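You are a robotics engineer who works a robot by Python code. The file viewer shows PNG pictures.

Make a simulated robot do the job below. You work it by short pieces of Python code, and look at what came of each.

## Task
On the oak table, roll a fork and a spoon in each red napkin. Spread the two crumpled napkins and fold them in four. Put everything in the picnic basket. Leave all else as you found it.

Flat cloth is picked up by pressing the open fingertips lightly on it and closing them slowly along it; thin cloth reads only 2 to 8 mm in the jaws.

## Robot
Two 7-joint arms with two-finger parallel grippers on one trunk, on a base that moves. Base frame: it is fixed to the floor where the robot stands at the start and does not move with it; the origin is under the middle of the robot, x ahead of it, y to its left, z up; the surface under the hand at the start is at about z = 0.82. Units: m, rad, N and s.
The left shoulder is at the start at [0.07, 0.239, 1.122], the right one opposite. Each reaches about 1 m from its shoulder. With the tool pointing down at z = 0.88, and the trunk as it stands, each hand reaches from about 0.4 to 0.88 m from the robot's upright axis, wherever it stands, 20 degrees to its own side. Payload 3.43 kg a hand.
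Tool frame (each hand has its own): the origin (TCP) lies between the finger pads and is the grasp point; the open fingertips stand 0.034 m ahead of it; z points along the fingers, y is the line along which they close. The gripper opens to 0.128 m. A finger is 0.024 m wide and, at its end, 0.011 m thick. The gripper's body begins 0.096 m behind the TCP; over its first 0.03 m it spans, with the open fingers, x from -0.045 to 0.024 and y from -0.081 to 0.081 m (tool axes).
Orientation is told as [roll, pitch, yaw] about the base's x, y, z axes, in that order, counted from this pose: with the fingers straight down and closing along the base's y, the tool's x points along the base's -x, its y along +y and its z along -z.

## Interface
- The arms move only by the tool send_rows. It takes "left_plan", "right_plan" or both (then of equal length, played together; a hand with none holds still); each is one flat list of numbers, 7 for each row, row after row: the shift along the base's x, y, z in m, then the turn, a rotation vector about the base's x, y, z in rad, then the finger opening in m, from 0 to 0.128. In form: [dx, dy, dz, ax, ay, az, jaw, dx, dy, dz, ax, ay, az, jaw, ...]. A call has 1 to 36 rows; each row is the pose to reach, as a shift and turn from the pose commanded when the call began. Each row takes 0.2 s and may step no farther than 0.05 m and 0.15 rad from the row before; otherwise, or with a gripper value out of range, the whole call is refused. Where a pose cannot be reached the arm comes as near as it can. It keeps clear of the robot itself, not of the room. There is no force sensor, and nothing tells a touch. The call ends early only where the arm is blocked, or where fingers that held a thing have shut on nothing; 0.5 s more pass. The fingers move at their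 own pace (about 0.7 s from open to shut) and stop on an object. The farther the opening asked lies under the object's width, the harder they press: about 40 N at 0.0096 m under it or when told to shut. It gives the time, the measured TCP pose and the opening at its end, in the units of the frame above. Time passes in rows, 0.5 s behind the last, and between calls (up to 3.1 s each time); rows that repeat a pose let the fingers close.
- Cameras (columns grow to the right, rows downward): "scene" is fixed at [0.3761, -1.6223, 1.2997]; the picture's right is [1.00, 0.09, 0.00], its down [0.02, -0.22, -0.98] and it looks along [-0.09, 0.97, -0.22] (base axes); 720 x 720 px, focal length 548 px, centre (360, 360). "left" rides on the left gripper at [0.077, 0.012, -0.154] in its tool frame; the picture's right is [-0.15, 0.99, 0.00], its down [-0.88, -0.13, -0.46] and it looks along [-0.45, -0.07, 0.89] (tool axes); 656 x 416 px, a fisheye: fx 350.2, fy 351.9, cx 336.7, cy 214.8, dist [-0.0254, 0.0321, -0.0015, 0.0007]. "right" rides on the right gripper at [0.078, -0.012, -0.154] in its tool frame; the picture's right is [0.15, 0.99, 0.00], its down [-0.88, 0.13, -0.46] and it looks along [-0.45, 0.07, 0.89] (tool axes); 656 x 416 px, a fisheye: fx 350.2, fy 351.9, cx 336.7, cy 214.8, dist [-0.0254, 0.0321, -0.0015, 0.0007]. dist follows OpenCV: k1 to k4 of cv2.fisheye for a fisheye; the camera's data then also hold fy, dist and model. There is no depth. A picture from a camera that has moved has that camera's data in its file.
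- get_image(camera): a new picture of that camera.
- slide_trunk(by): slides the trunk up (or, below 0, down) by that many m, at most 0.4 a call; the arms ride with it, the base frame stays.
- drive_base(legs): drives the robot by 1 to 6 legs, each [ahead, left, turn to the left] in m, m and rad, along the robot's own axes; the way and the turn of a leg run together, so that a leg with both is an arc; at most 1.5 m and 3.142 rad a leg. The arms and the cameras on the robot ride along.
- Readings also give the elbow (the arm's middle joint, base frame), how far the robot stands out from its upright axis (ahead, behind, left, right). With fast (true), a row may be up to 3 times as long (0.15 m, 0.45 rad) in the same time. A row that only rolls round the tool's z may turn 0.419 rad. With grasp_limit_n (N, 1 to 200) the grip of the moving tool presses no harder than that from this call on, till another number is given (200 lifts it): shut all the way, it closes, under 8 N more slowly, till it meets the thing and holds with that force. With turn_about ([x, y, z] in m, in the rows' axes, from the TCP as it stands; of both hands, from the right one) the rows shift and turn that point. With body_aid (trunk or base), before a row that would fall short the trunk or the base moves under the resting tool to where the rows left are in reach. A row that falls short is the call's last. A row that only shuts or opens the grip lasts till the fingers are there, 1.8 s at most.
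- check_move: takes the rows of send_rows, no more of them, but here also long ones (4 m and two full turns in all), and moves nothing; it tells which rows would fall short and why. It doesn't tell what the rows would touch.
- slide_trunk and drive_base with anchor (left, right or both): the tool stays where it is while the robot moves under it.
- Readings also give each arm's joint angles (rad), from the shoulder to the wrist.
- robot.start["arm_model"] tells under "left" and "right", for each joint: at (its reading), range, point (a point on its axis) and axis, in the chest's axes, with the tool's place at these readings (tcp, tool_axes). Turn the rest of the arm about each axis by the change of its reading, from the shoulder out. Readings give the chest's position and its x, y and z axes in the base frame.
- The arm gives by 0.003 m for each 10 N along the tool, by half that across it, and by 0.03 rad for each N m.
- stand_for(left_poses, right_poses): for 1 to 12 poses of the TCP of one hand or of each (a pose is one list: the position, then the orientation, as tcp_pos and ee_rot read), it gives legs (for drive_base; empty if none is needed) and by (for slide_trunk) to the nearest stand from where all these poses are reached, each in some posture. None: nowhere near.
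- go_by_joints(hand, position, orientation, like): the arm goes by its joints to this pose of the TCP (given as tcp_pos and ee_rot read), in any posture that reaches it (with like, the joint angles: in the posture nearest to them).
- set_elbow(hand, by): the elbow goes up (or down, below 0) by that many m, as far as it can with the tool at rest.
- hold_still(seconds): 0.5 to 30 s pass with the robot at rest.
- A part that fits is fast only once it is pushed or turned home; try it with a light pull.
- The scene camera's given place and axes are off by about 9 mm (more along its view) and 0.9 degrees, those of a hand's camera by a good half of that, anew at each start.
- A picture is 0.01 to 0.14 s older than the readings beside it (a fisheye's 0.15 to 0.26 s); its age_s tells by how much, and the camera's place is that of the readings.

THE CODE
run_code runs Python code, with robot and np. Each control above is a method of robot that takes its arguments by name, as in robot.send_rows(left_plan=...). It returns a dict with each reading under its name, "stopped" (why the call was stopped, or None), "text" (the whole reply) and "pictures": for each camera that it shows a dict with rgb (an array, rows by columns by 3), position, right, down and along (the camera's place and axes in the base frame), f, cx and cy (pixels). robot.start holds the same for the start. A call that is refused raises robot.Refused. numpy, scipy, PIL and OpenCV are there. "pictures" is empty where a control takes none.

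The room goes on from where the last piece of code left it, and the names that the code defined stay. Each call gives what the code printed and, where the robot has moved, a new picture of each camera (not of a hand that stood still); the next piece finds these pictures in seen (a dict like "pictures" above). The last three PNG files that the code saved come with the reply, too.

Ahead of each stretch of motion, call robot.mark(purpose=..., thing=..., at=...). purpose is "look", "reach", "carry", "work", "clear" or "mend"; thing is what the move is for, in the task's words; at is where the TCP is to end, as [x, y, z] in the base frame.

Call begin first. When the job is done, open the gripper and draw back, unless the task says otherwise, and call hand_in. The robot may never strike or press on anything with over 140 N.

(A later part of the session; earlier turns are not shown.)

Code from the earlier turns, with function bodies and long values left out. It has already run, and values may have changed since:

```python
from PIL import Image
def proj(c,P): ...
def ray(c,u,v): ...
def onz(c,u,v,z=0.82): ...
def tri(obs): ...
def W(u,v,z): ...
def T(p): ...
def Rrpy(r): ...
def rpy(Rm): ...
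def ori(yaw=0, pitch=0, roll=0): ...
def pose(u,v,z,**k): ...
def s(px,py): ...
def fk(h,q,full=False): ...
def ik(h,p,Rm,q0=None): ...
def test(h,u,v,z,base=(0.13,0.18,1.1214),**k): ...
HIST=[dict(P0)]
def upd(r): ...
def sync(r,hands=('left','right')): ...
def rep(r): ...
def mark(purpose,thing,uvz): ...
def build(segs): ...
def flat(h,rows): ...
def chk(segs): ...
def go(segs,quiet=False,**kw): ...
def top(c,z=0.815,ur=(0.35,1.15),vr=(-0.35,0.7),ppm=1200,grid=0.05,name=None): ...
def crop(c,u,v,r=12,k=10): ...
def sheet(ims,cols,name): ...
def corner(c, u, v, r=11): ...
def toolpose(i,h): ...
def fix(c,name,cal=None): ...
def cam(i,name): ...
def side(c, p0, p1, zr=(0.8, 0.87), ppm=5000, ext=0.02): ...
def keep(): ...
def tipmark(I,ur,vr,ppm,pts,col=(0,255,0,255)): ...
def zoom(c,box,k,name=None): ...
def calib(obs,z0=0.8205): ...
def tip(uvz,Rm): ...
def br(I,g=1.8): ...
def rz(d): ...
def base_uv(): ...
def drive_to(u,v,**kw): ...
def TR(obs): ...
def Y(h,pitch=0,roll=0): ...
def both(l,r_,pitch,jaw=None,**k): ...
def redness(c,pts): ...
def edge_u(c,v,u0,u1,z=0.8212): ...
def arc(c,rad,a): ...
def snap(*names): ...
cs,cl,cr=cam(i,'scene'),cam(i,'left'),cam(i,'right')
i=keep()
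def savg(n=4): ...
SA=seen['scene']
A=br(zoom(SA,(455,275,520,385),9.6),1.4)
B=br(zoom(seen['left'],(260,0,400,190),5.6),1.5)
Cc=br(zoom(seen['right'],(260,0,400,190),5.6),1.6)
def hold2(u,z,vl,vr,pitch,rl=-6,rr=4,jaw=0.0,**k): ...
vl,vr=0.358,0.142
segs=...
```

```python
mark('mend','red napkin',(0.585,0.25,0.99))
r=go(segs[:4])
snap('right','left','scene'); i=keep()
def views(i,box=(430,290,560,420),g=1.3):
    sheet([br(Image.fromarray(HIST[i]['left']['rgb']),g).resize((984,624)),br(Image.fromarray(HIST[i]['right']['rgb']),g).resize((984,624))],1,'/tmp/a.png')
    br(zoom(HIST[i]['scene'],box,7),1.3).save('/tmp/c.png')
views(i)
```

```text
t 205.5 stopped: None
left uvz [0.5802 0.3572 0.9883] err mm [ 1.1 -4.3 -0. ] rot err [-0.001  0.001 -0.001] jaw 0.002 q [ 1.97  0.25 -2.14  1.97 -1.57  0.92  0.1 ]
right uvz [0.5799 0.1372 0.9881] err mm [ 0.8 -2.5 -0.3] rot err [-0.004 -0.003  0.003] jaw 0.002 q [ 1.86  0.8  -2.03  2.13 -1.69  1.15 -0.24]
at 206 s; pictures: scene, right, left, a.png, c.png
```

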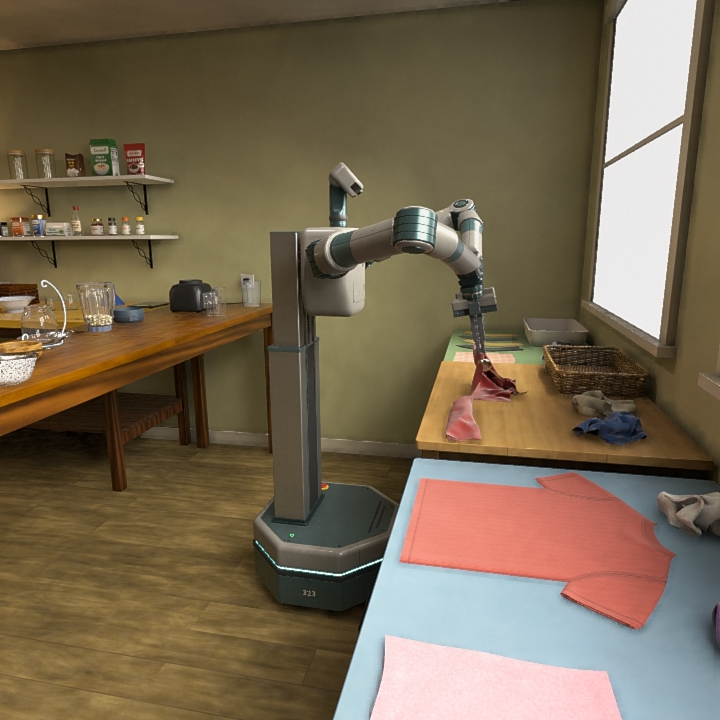

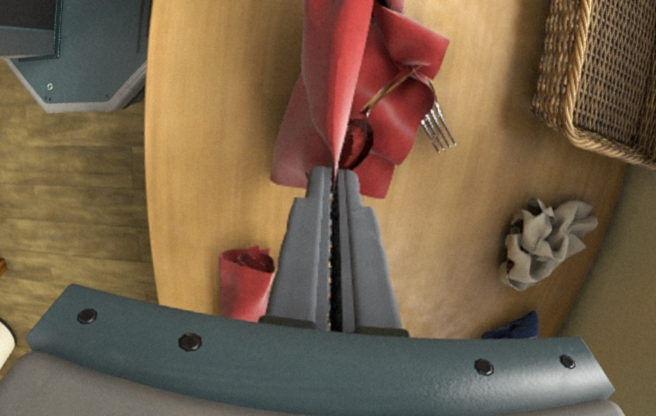

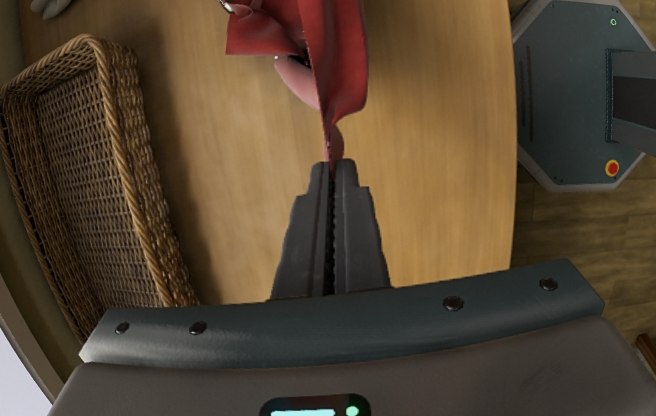

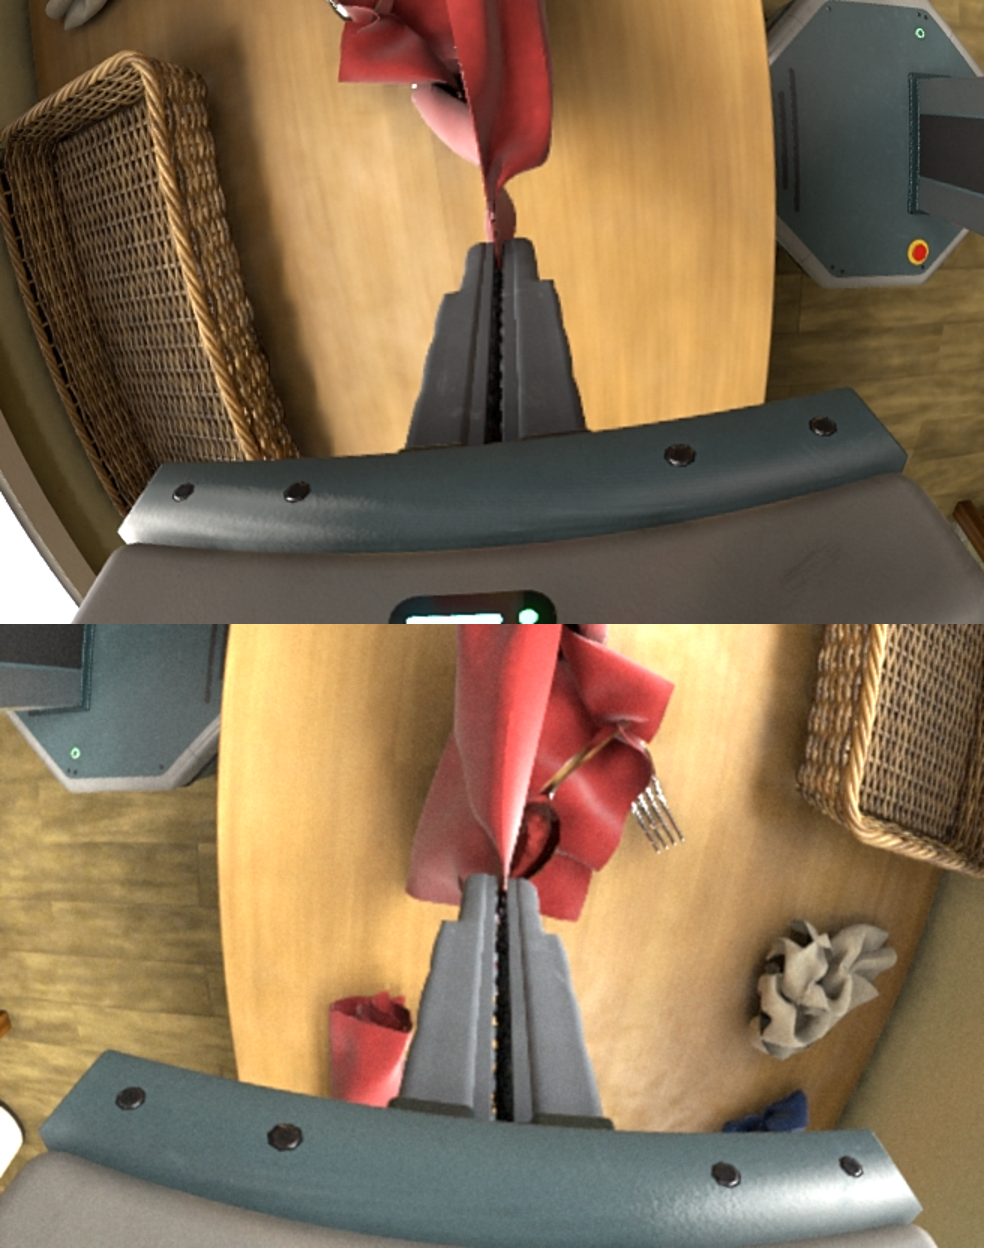

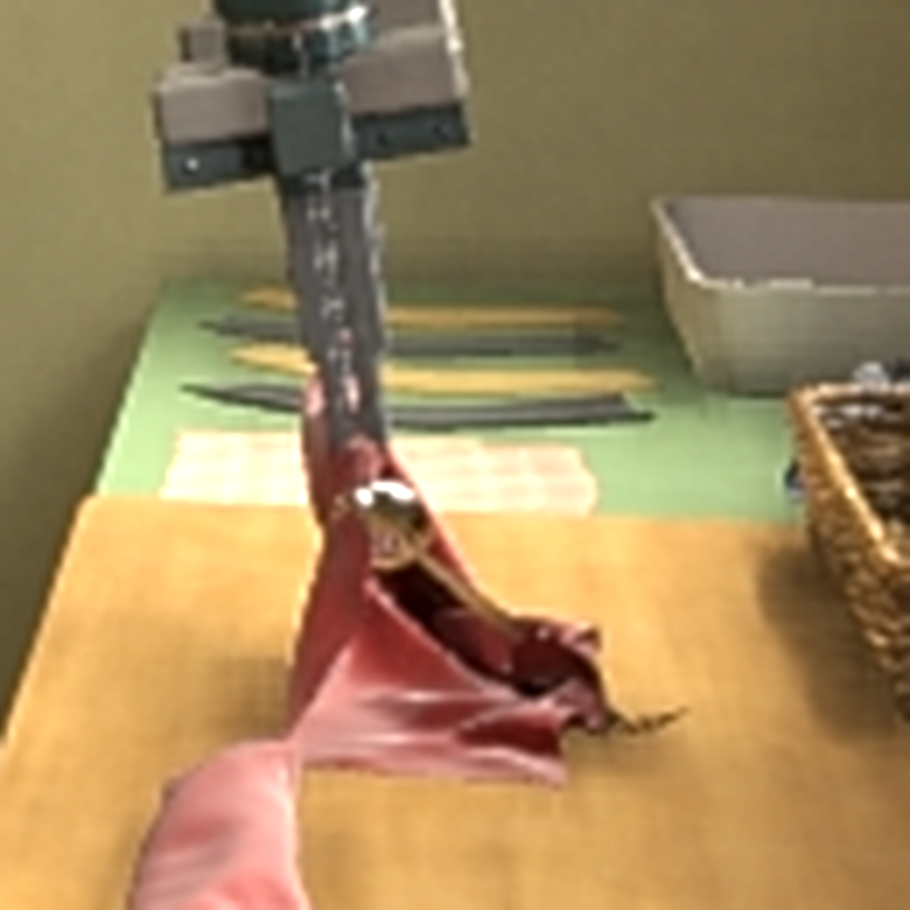

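```python
B=br(zoom(HIST[i]['right'],(260,0,480,210),5.5),1.5)
A=br(zoom(HIST[i]['left'],(200,0,400,170),5.5),1.7)
sheet([A,B],2,'/tmp/a.png')
```

```text
at 206 s; pictures: none, as the robot has not moved
```

View /tmp/a.png

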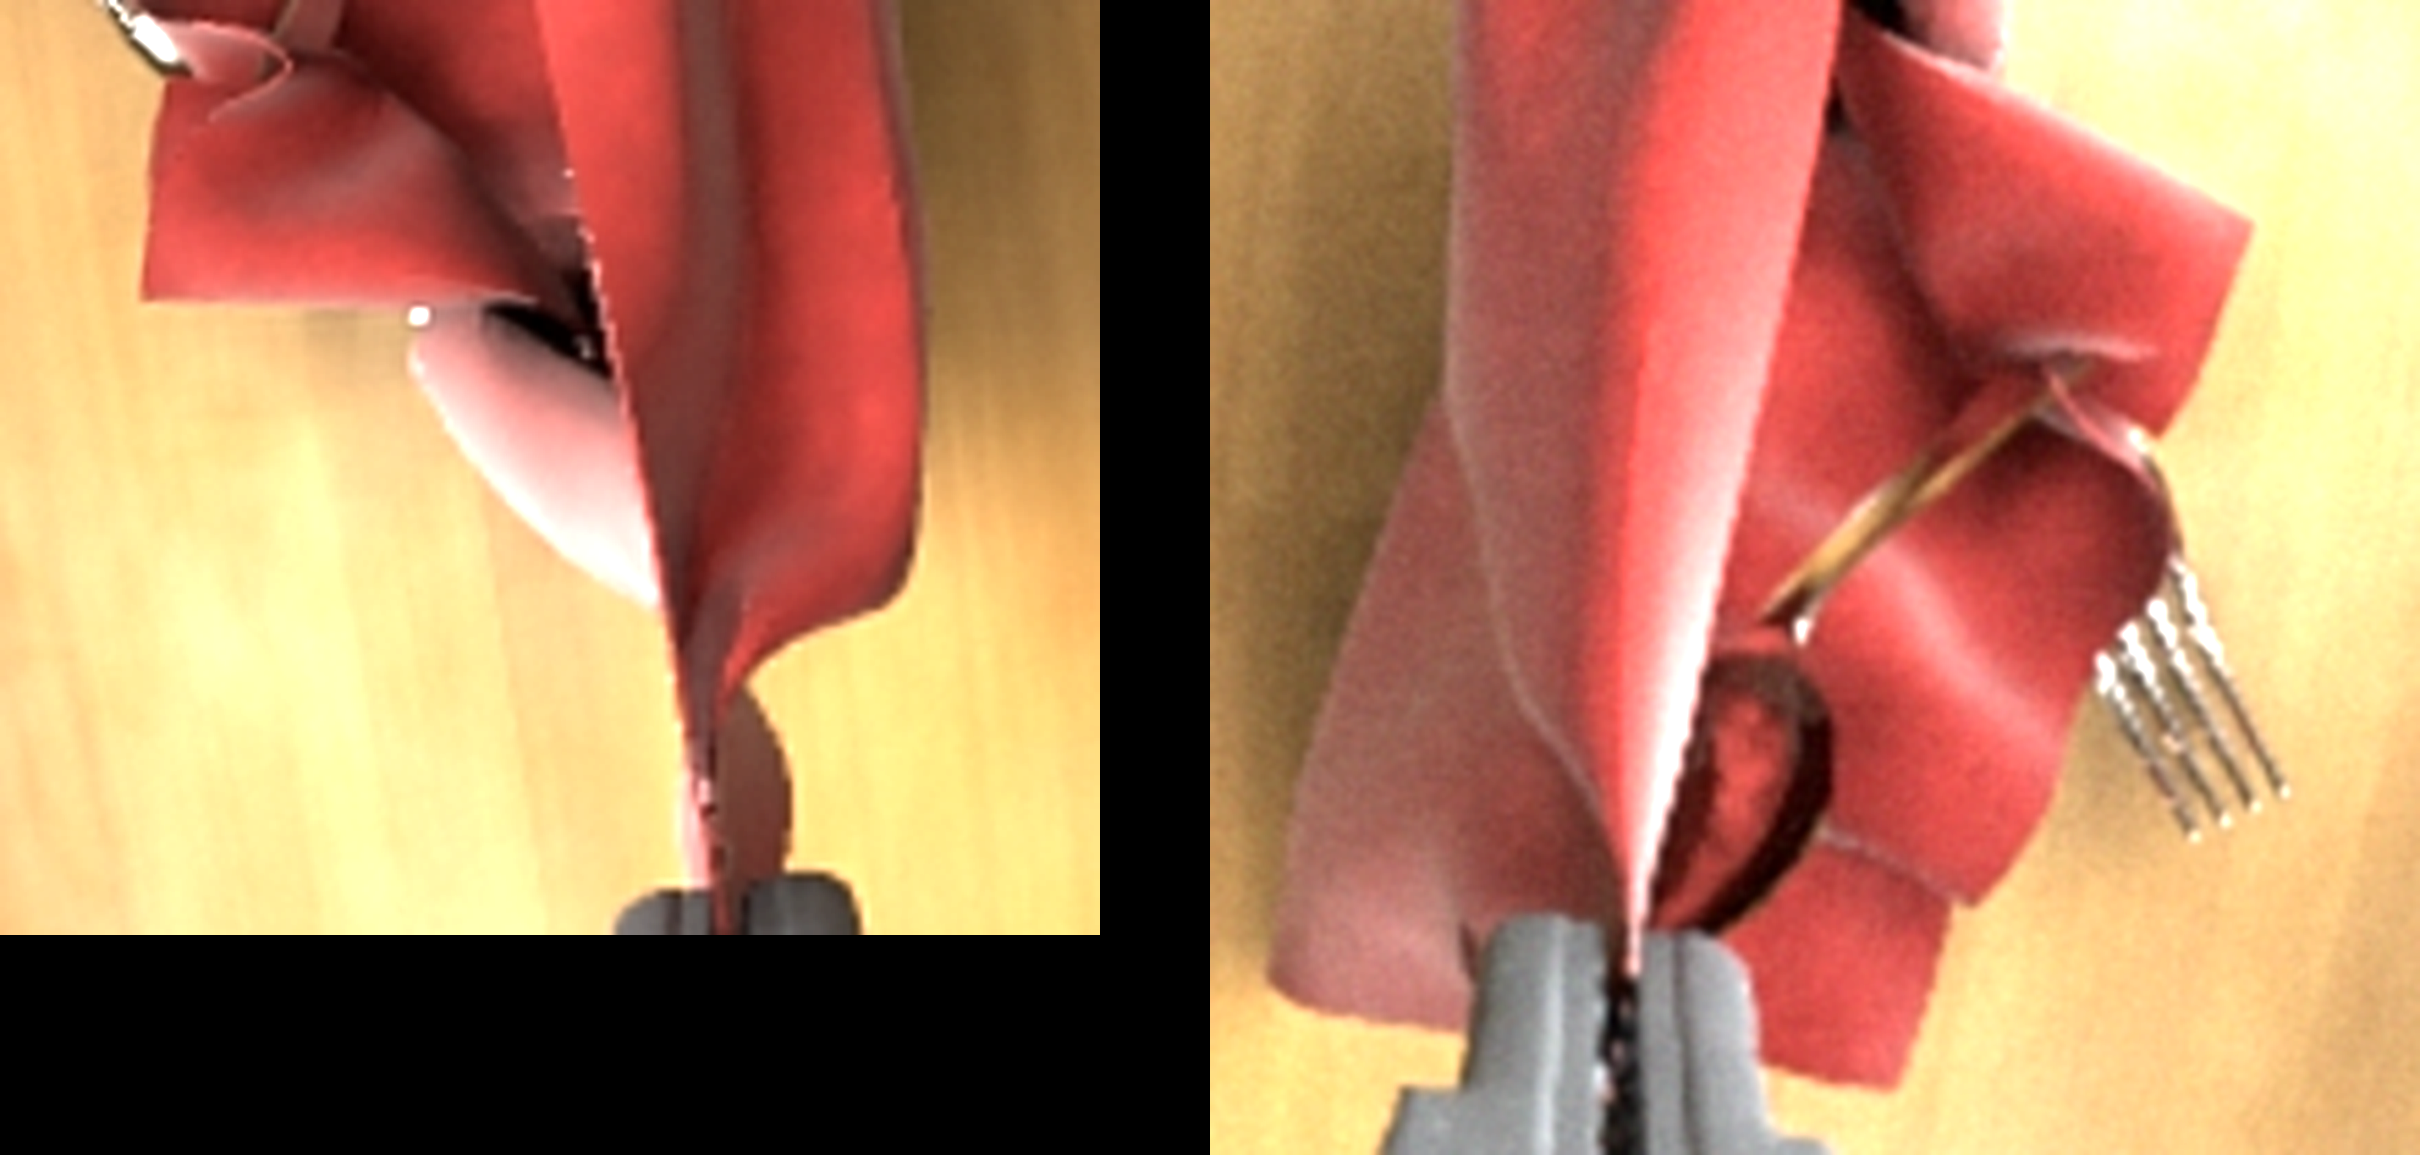

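```python
aL=Y('left',-12,-6); aR=Y('right',-16,22)
segs=[dict(left=(tip((0.525,0.356,0.885),aL),aL,0.0),right=(tip((0.535,0.142,0.905),Y('right',-13,12)),Y('right',-13,12),0.0),n=4),
      dict(left=(tip((0.495,0.352,0.838),aL),aL,0.0),right=(tip((0.505,0.142,0.872),aR),aR,0.0),n=4)]
chk(segs)
mark('mend','red napkin',(0.495,0.352,0.872))
r=go(segs,quiet=True)
aL2=ori(yaw=75,pitch=0,roll=-10)
segs=[dict(left=(None,None,0.03),n=3),
      dict(left=((0.50,0.37,0.93),None,0.035),n=2),
      dict(left=((0.64,0.335,1.02),aL2,0.035),n=5)]
chk(segs)
mark('mend','fork and spoon',(0.64,0.335,1.02))
r=go(segs)
snap('right','left','scene'); i=keep(); views(i,(430,320,560,430))
```

```text
8 rows: every row is in reach
10 rows: every row is in reach
t 212.3 stopped: None
left uvz [0.6403 0.3327 1.0203] err mm [ 0.3 -2.3  0.3] rot err [-0.002  0.002 -0.   ] jaw 0.0356 q [ 1.88  0.25 -2.01  1.61 -1.2   1.05 -0.62]
right uvz [0.4961 0.1277 0.9023] err mm [ 0.5 -2.1 -0. ] rot err [-0.004 -0.002  0.003] jaw 0.002 q [ 1.59  1.09 -2.06  2.37 -2.17  0.82 -0.05]
at 212 s; pictures: scene, right, left, a.png, c.png
```

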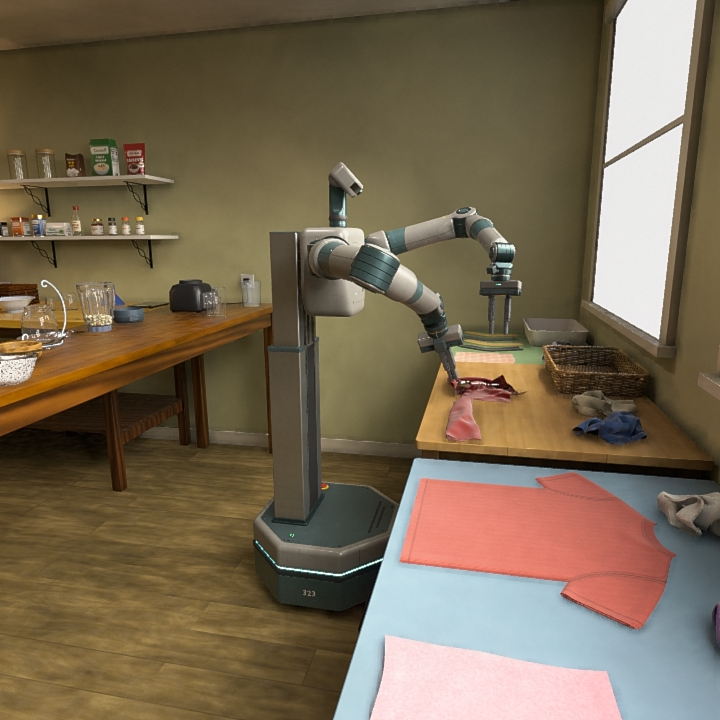

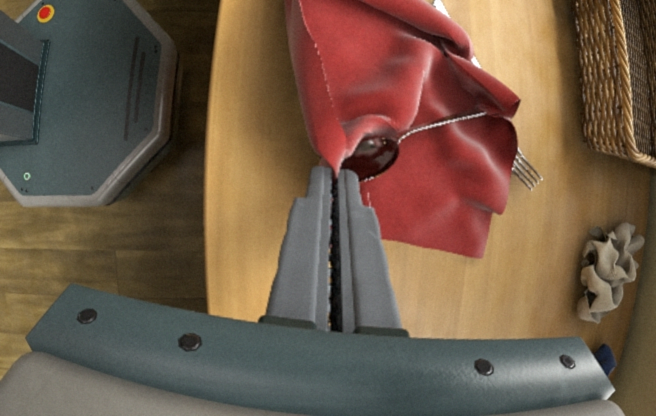

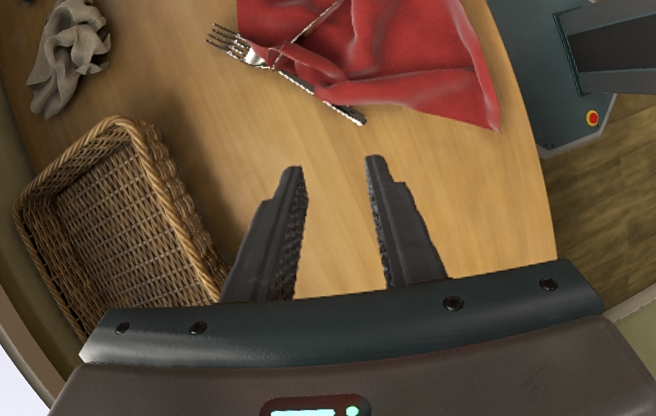

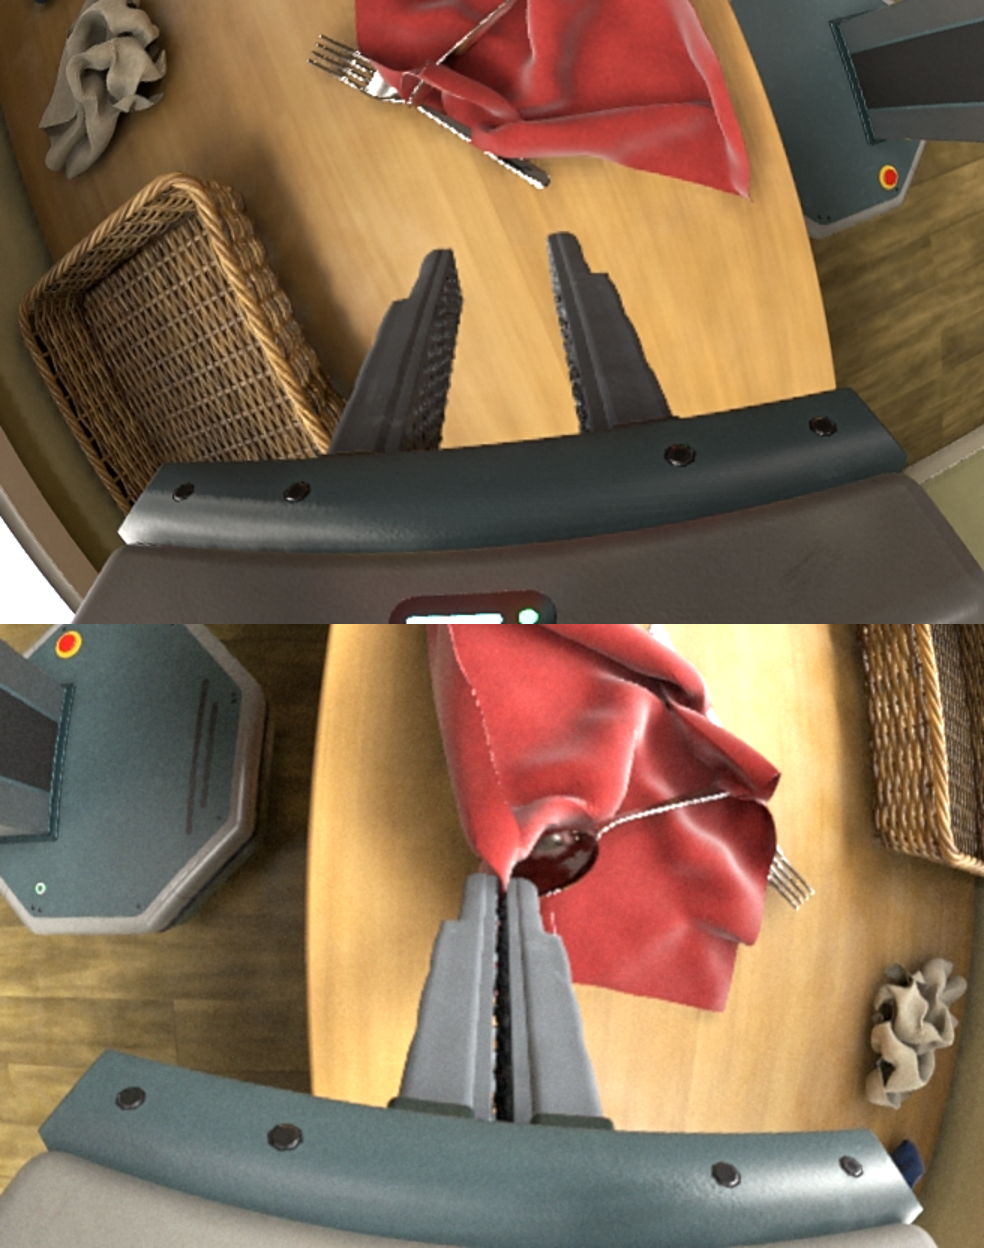

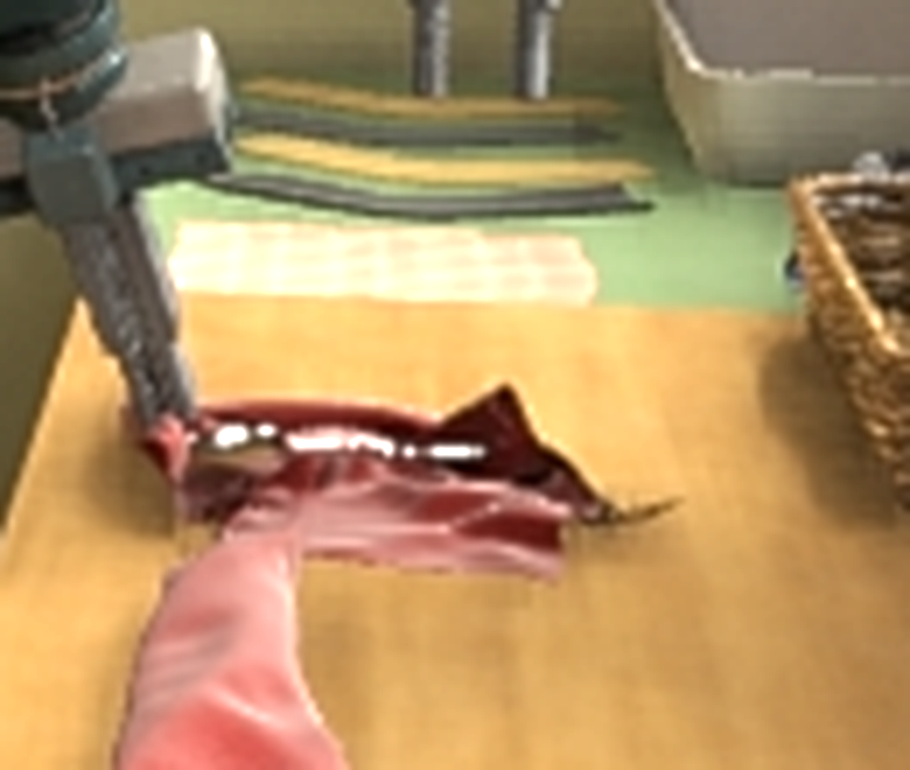

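```python
A=br(zoom(HIST[i]['left'],(195,0,395,135),9),1.6)
B=br(zoom(HIST[i]['right'],(320,0,560,200),7),1.4)
sheet([A],1,'/tmp/a.png'); B.save('/tmp/b.png')
cs,cl,cr=cam(i,'scene'),cam(i,'left'),cam(i,'right')
sheet([br(top(cl,0.828,(0.43,0.80),(0.03,0.42),2600,0.05),1.5),br(top(cr,0.828,(0.43,0.80),(0.03,0.42),2600,0.05),1.3)],2,'/tmp/c.png')
```

```text
at 212 s; pictures: a.png, b.png
```

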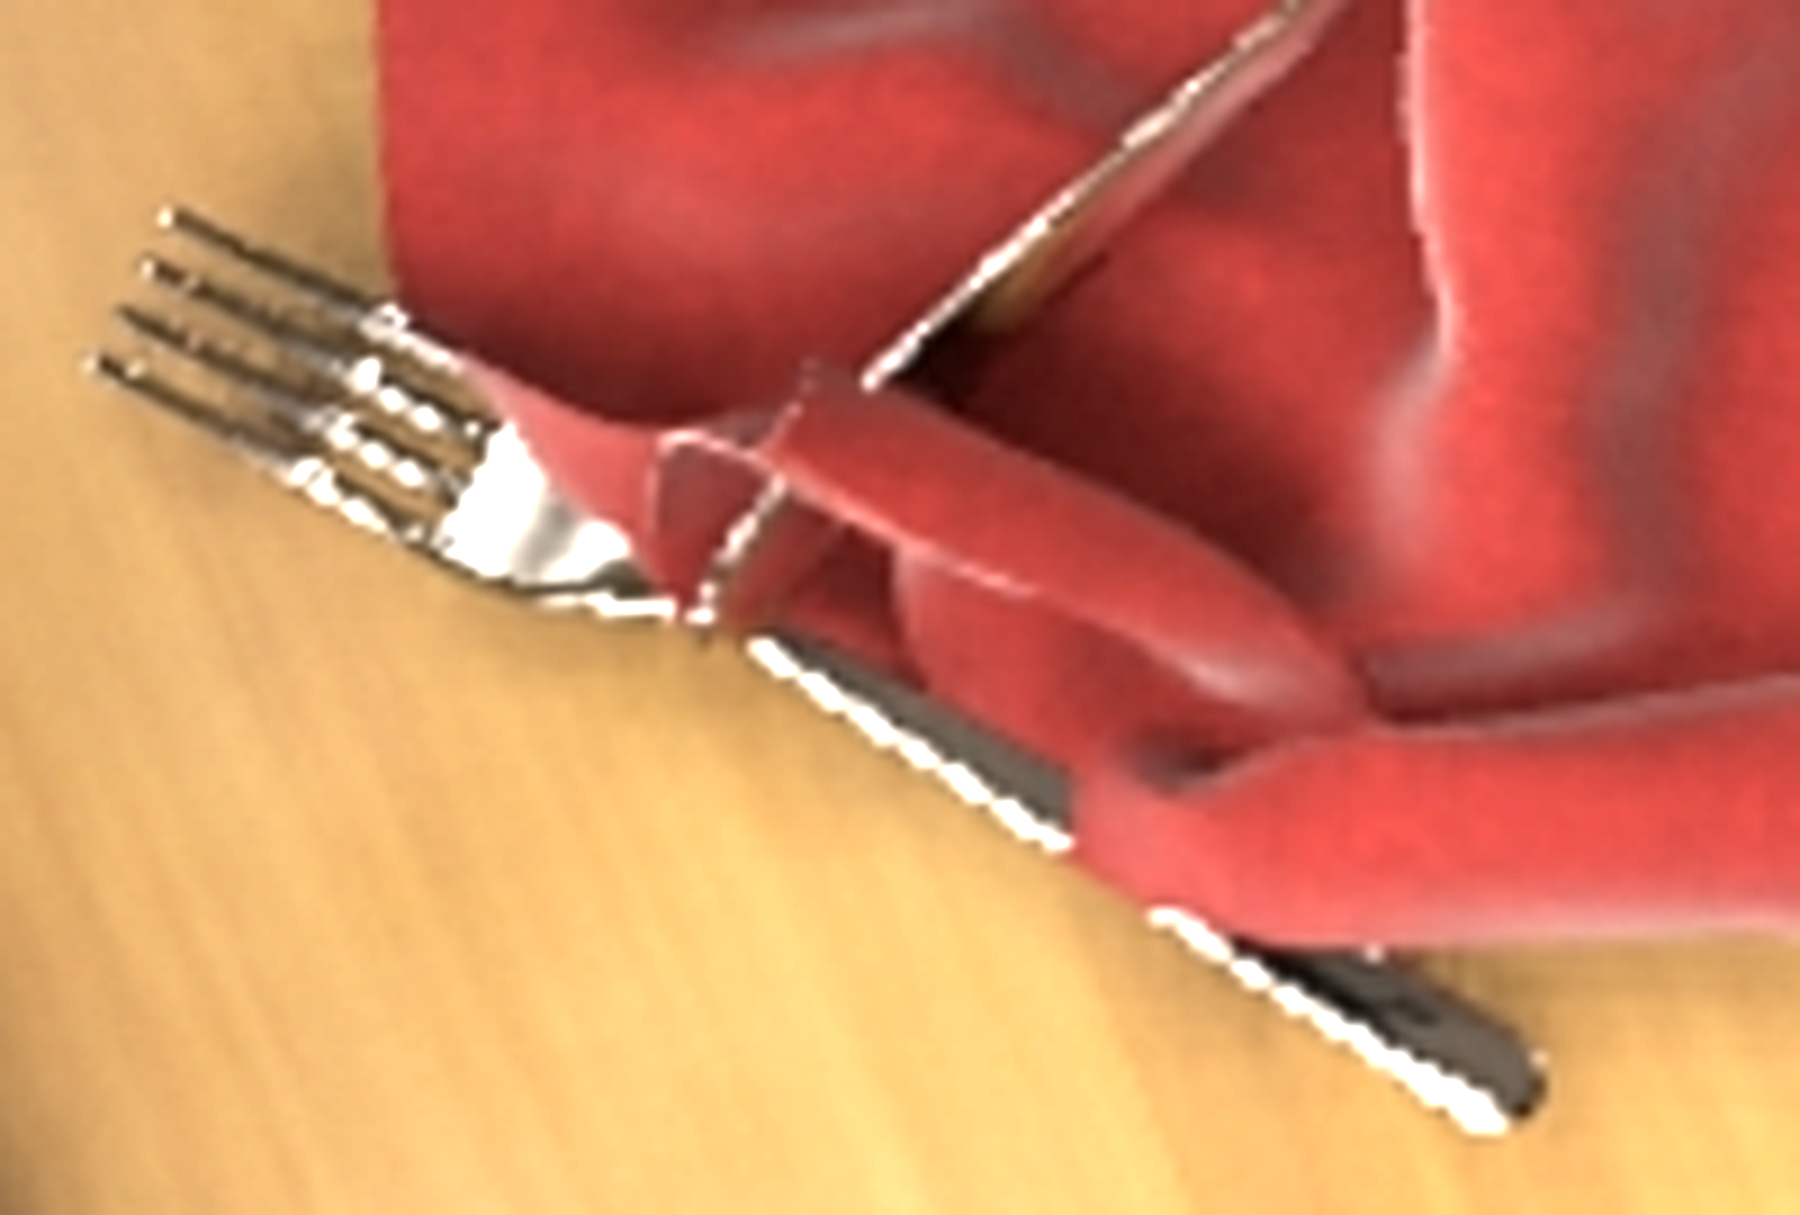

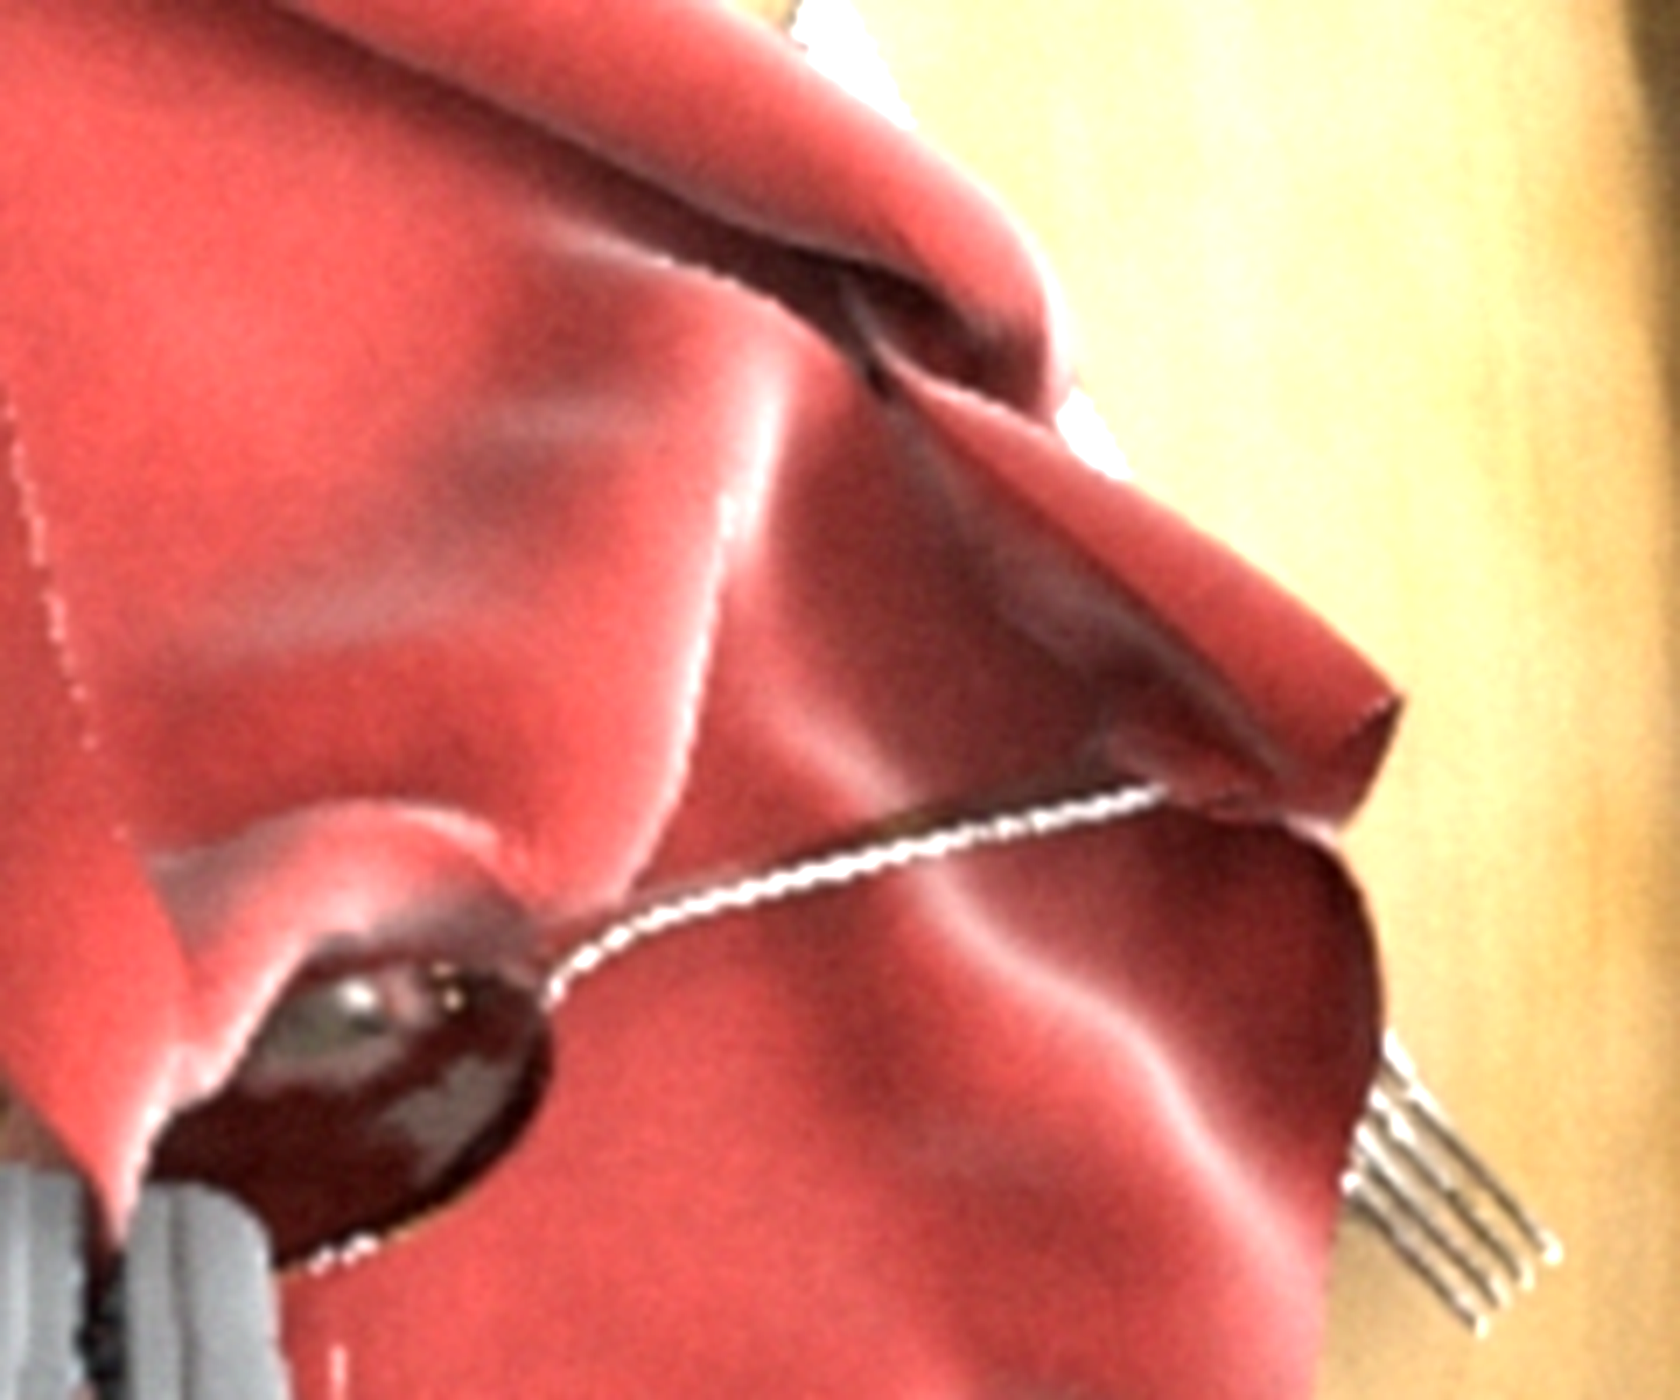

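```python
def plane(c,a,b):
    n=np.cross(ray(c,*a),ray(c,*b)); n/=np.linalg.norm(n); return n,n@c['position']
def hit(c,px,pl):
    d=ray(c,*px); t=(pl[1]-pl[0]@c['position'])/(pl[0]@d); return np.round(T(c['position']+t*d),4)
Ps=plane(cs,(430+300/7,320+440/7),(430+480/7,320+452/7))
Pl=plane(cl,(195+1300/9,0),(195+870/9,385/9))
Pr=plane(cr,(320+650/7,920/7),(320+1165/7,795/7))
print('cams',T(cl['position']),T(cr['position']))
for px in [(555,995),(650,920),(900,855),(1165,795)]:
    q=(320+px[0]/7,px[1]/7); print('R px',px,hit(cr,q,Ps),hit(cr,q,Pl))
for px in [(1300,0),(1080,195),(870,385),(700,615)]:
    q=(195+px[0]/9,px[1]/9); print('L px',px,hit(cl,q,Ps),hit(cl,q,Pr))
print('corner',TR([(cl,195+810/9,365/9),(cr,320+1403/7,700/7),(cs,430+505/7,320+385/7)]))
print('corner',TR([(cl,195+700/9,630/9),(cr,320+1403/7,700/7),(cs,430+505/7,320+385/7)]))
print('tine a',TR([(cl,195+165/9,213/9),(cr,320+1480/7,1328/7)]))
print('tine d',TR([(cl,195+90/9,362/9),(cr,320+1552/7,1252/7)]))
print('fork end',np.round(T(onz(cl,195+1530/9,1105/9,0.824)),4))
Image.open('/tmp/c.png').resize((1600,759)).save('/tmp/d.png')
br(zoom(HIST[i]['scene'],(445,365,535,405),16),1.3).save('/tmp/e.png')
```

```text
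cams [0.61123515 0.29166613 1.18958604] [0.44577761 0.14422316 1.05821673]
R px (555, 995) [0.557  0.1703 0.8542] [0.5753 0.1746 0.8206]
R px (650, 920) [0.5688 0.179  0.8517] [0.5739 0.1804 0.8432]
R px (900, 855) [0.602  0.1903 0.8482] [0.6069 0.1917 0.8415]
R px (1165, 795) [0.6452 0.2043 0.8437] [0.6517 0.2062 0.8367]
L px (1300, 0) [0.5887 0.1874 0.8491] [0.5882 0.1852 0.842 ]
L px (1080, 195) [0.6191 0.1976 0.8459] [0.6193 0.1955 0.8382]
L px (870, 385) [0.6488 0.207  0.8429] [0.6494 0.2055 0.8369]
L px (700, 615) [0.6773 0.2218 0.8386] [0.683  0.2158 0.8084]
corner (array([0.6508, 0.2111, 0.8757]), [[-0.6, 1.2], [-1.6, 1.4], [-0.1, -0.4]])
corner (array([0.662 , 0.2231, 0.8696]), [[7.1, -10.8], [1.4, -9.3], [3.3, 0.7]])
tine a (array([0.717 , 0.1443, 0.8354]), [[0.1, 0.1], [0.1, 0.1]])
tine d (array([0.7331, 0.156 , 0.835 ]), [[-0.2, -0.1], [-0.1, -0.2]])
fork end [0.6145 0.3113 0.824 ]
at 212 s; pictures: d.png, e.png
```

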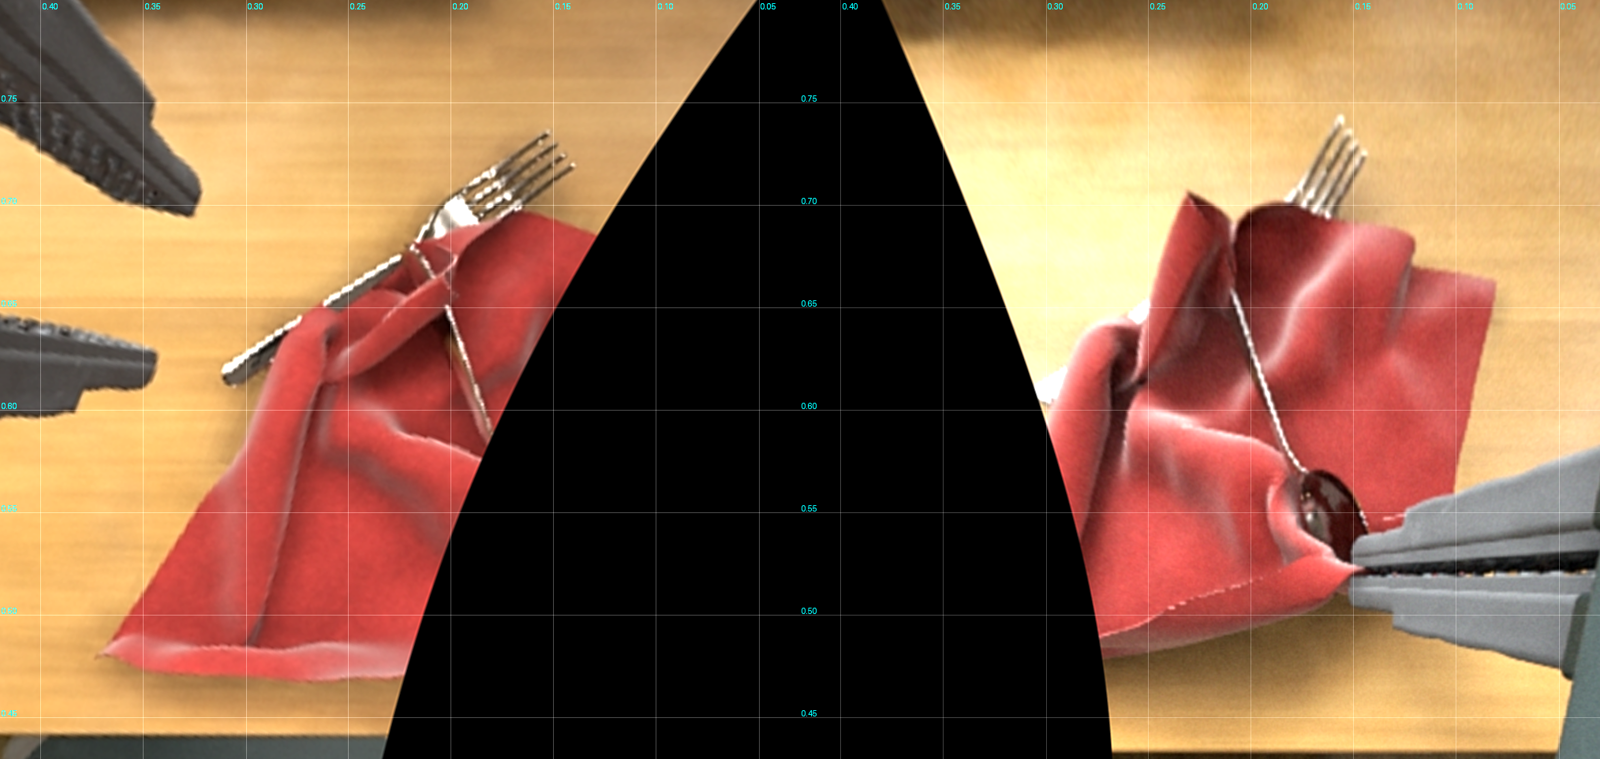

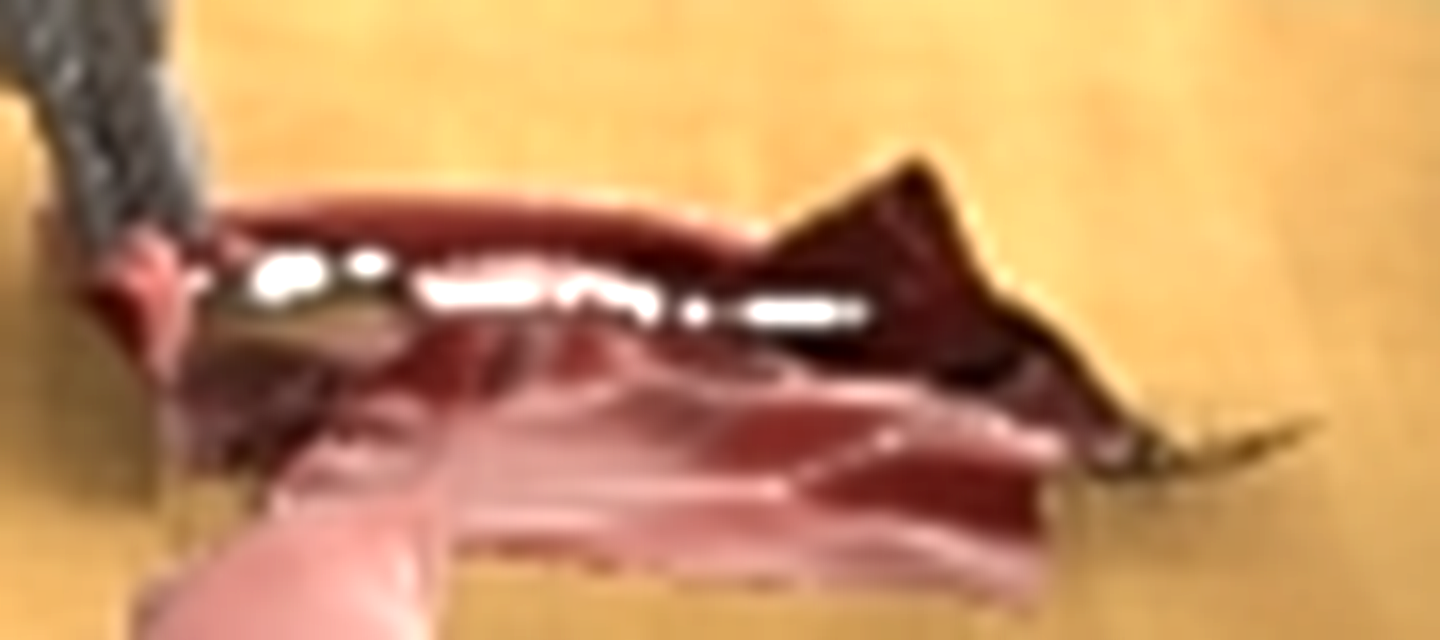

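```python
aF=ori(yaw=124.5)
segs=[dict(left=((0.619,0.305,0.915),aF,0.022),n=5)]
chk(segs)
mark('reach','fork',(0.619,0.305,0.855))
r=go(segs)
snap('left'); i=keep(); cl=cam(i,'left')
br(Image.fromarray(HIST[i]['left']['rgb']),1.5).resize((1312,832)).save('/tmp/a.png')
br(top(cl,0.825,(0.55,0.76),(0.13,0.36),4500,0.02),1.6).save('/tmp/b.png')
```

```text
7 rows: every row is in reach
t 214.5 stopped: None
left uvz [0.6199 0.3025 0.9149] err mm [ 0.9 -2.5 -0.1] rot err [ 0.     0.    -0.001] jaw 0.0208 q [ 1.84  0.   -2.24  1.54 -1.21  0.94  0.35]
right uvz [0.4962 0.1279 0.9022] err mm [ 0.5 -1.9 -0.1] rot err [-0.004 -0.002  0.003] jaw 0.002 q [ 1.59  1.09 -2.06  2.37 -2.17  0.82 -0.05]
at 215 s; pictures: scene, left, a.png, b.png
```

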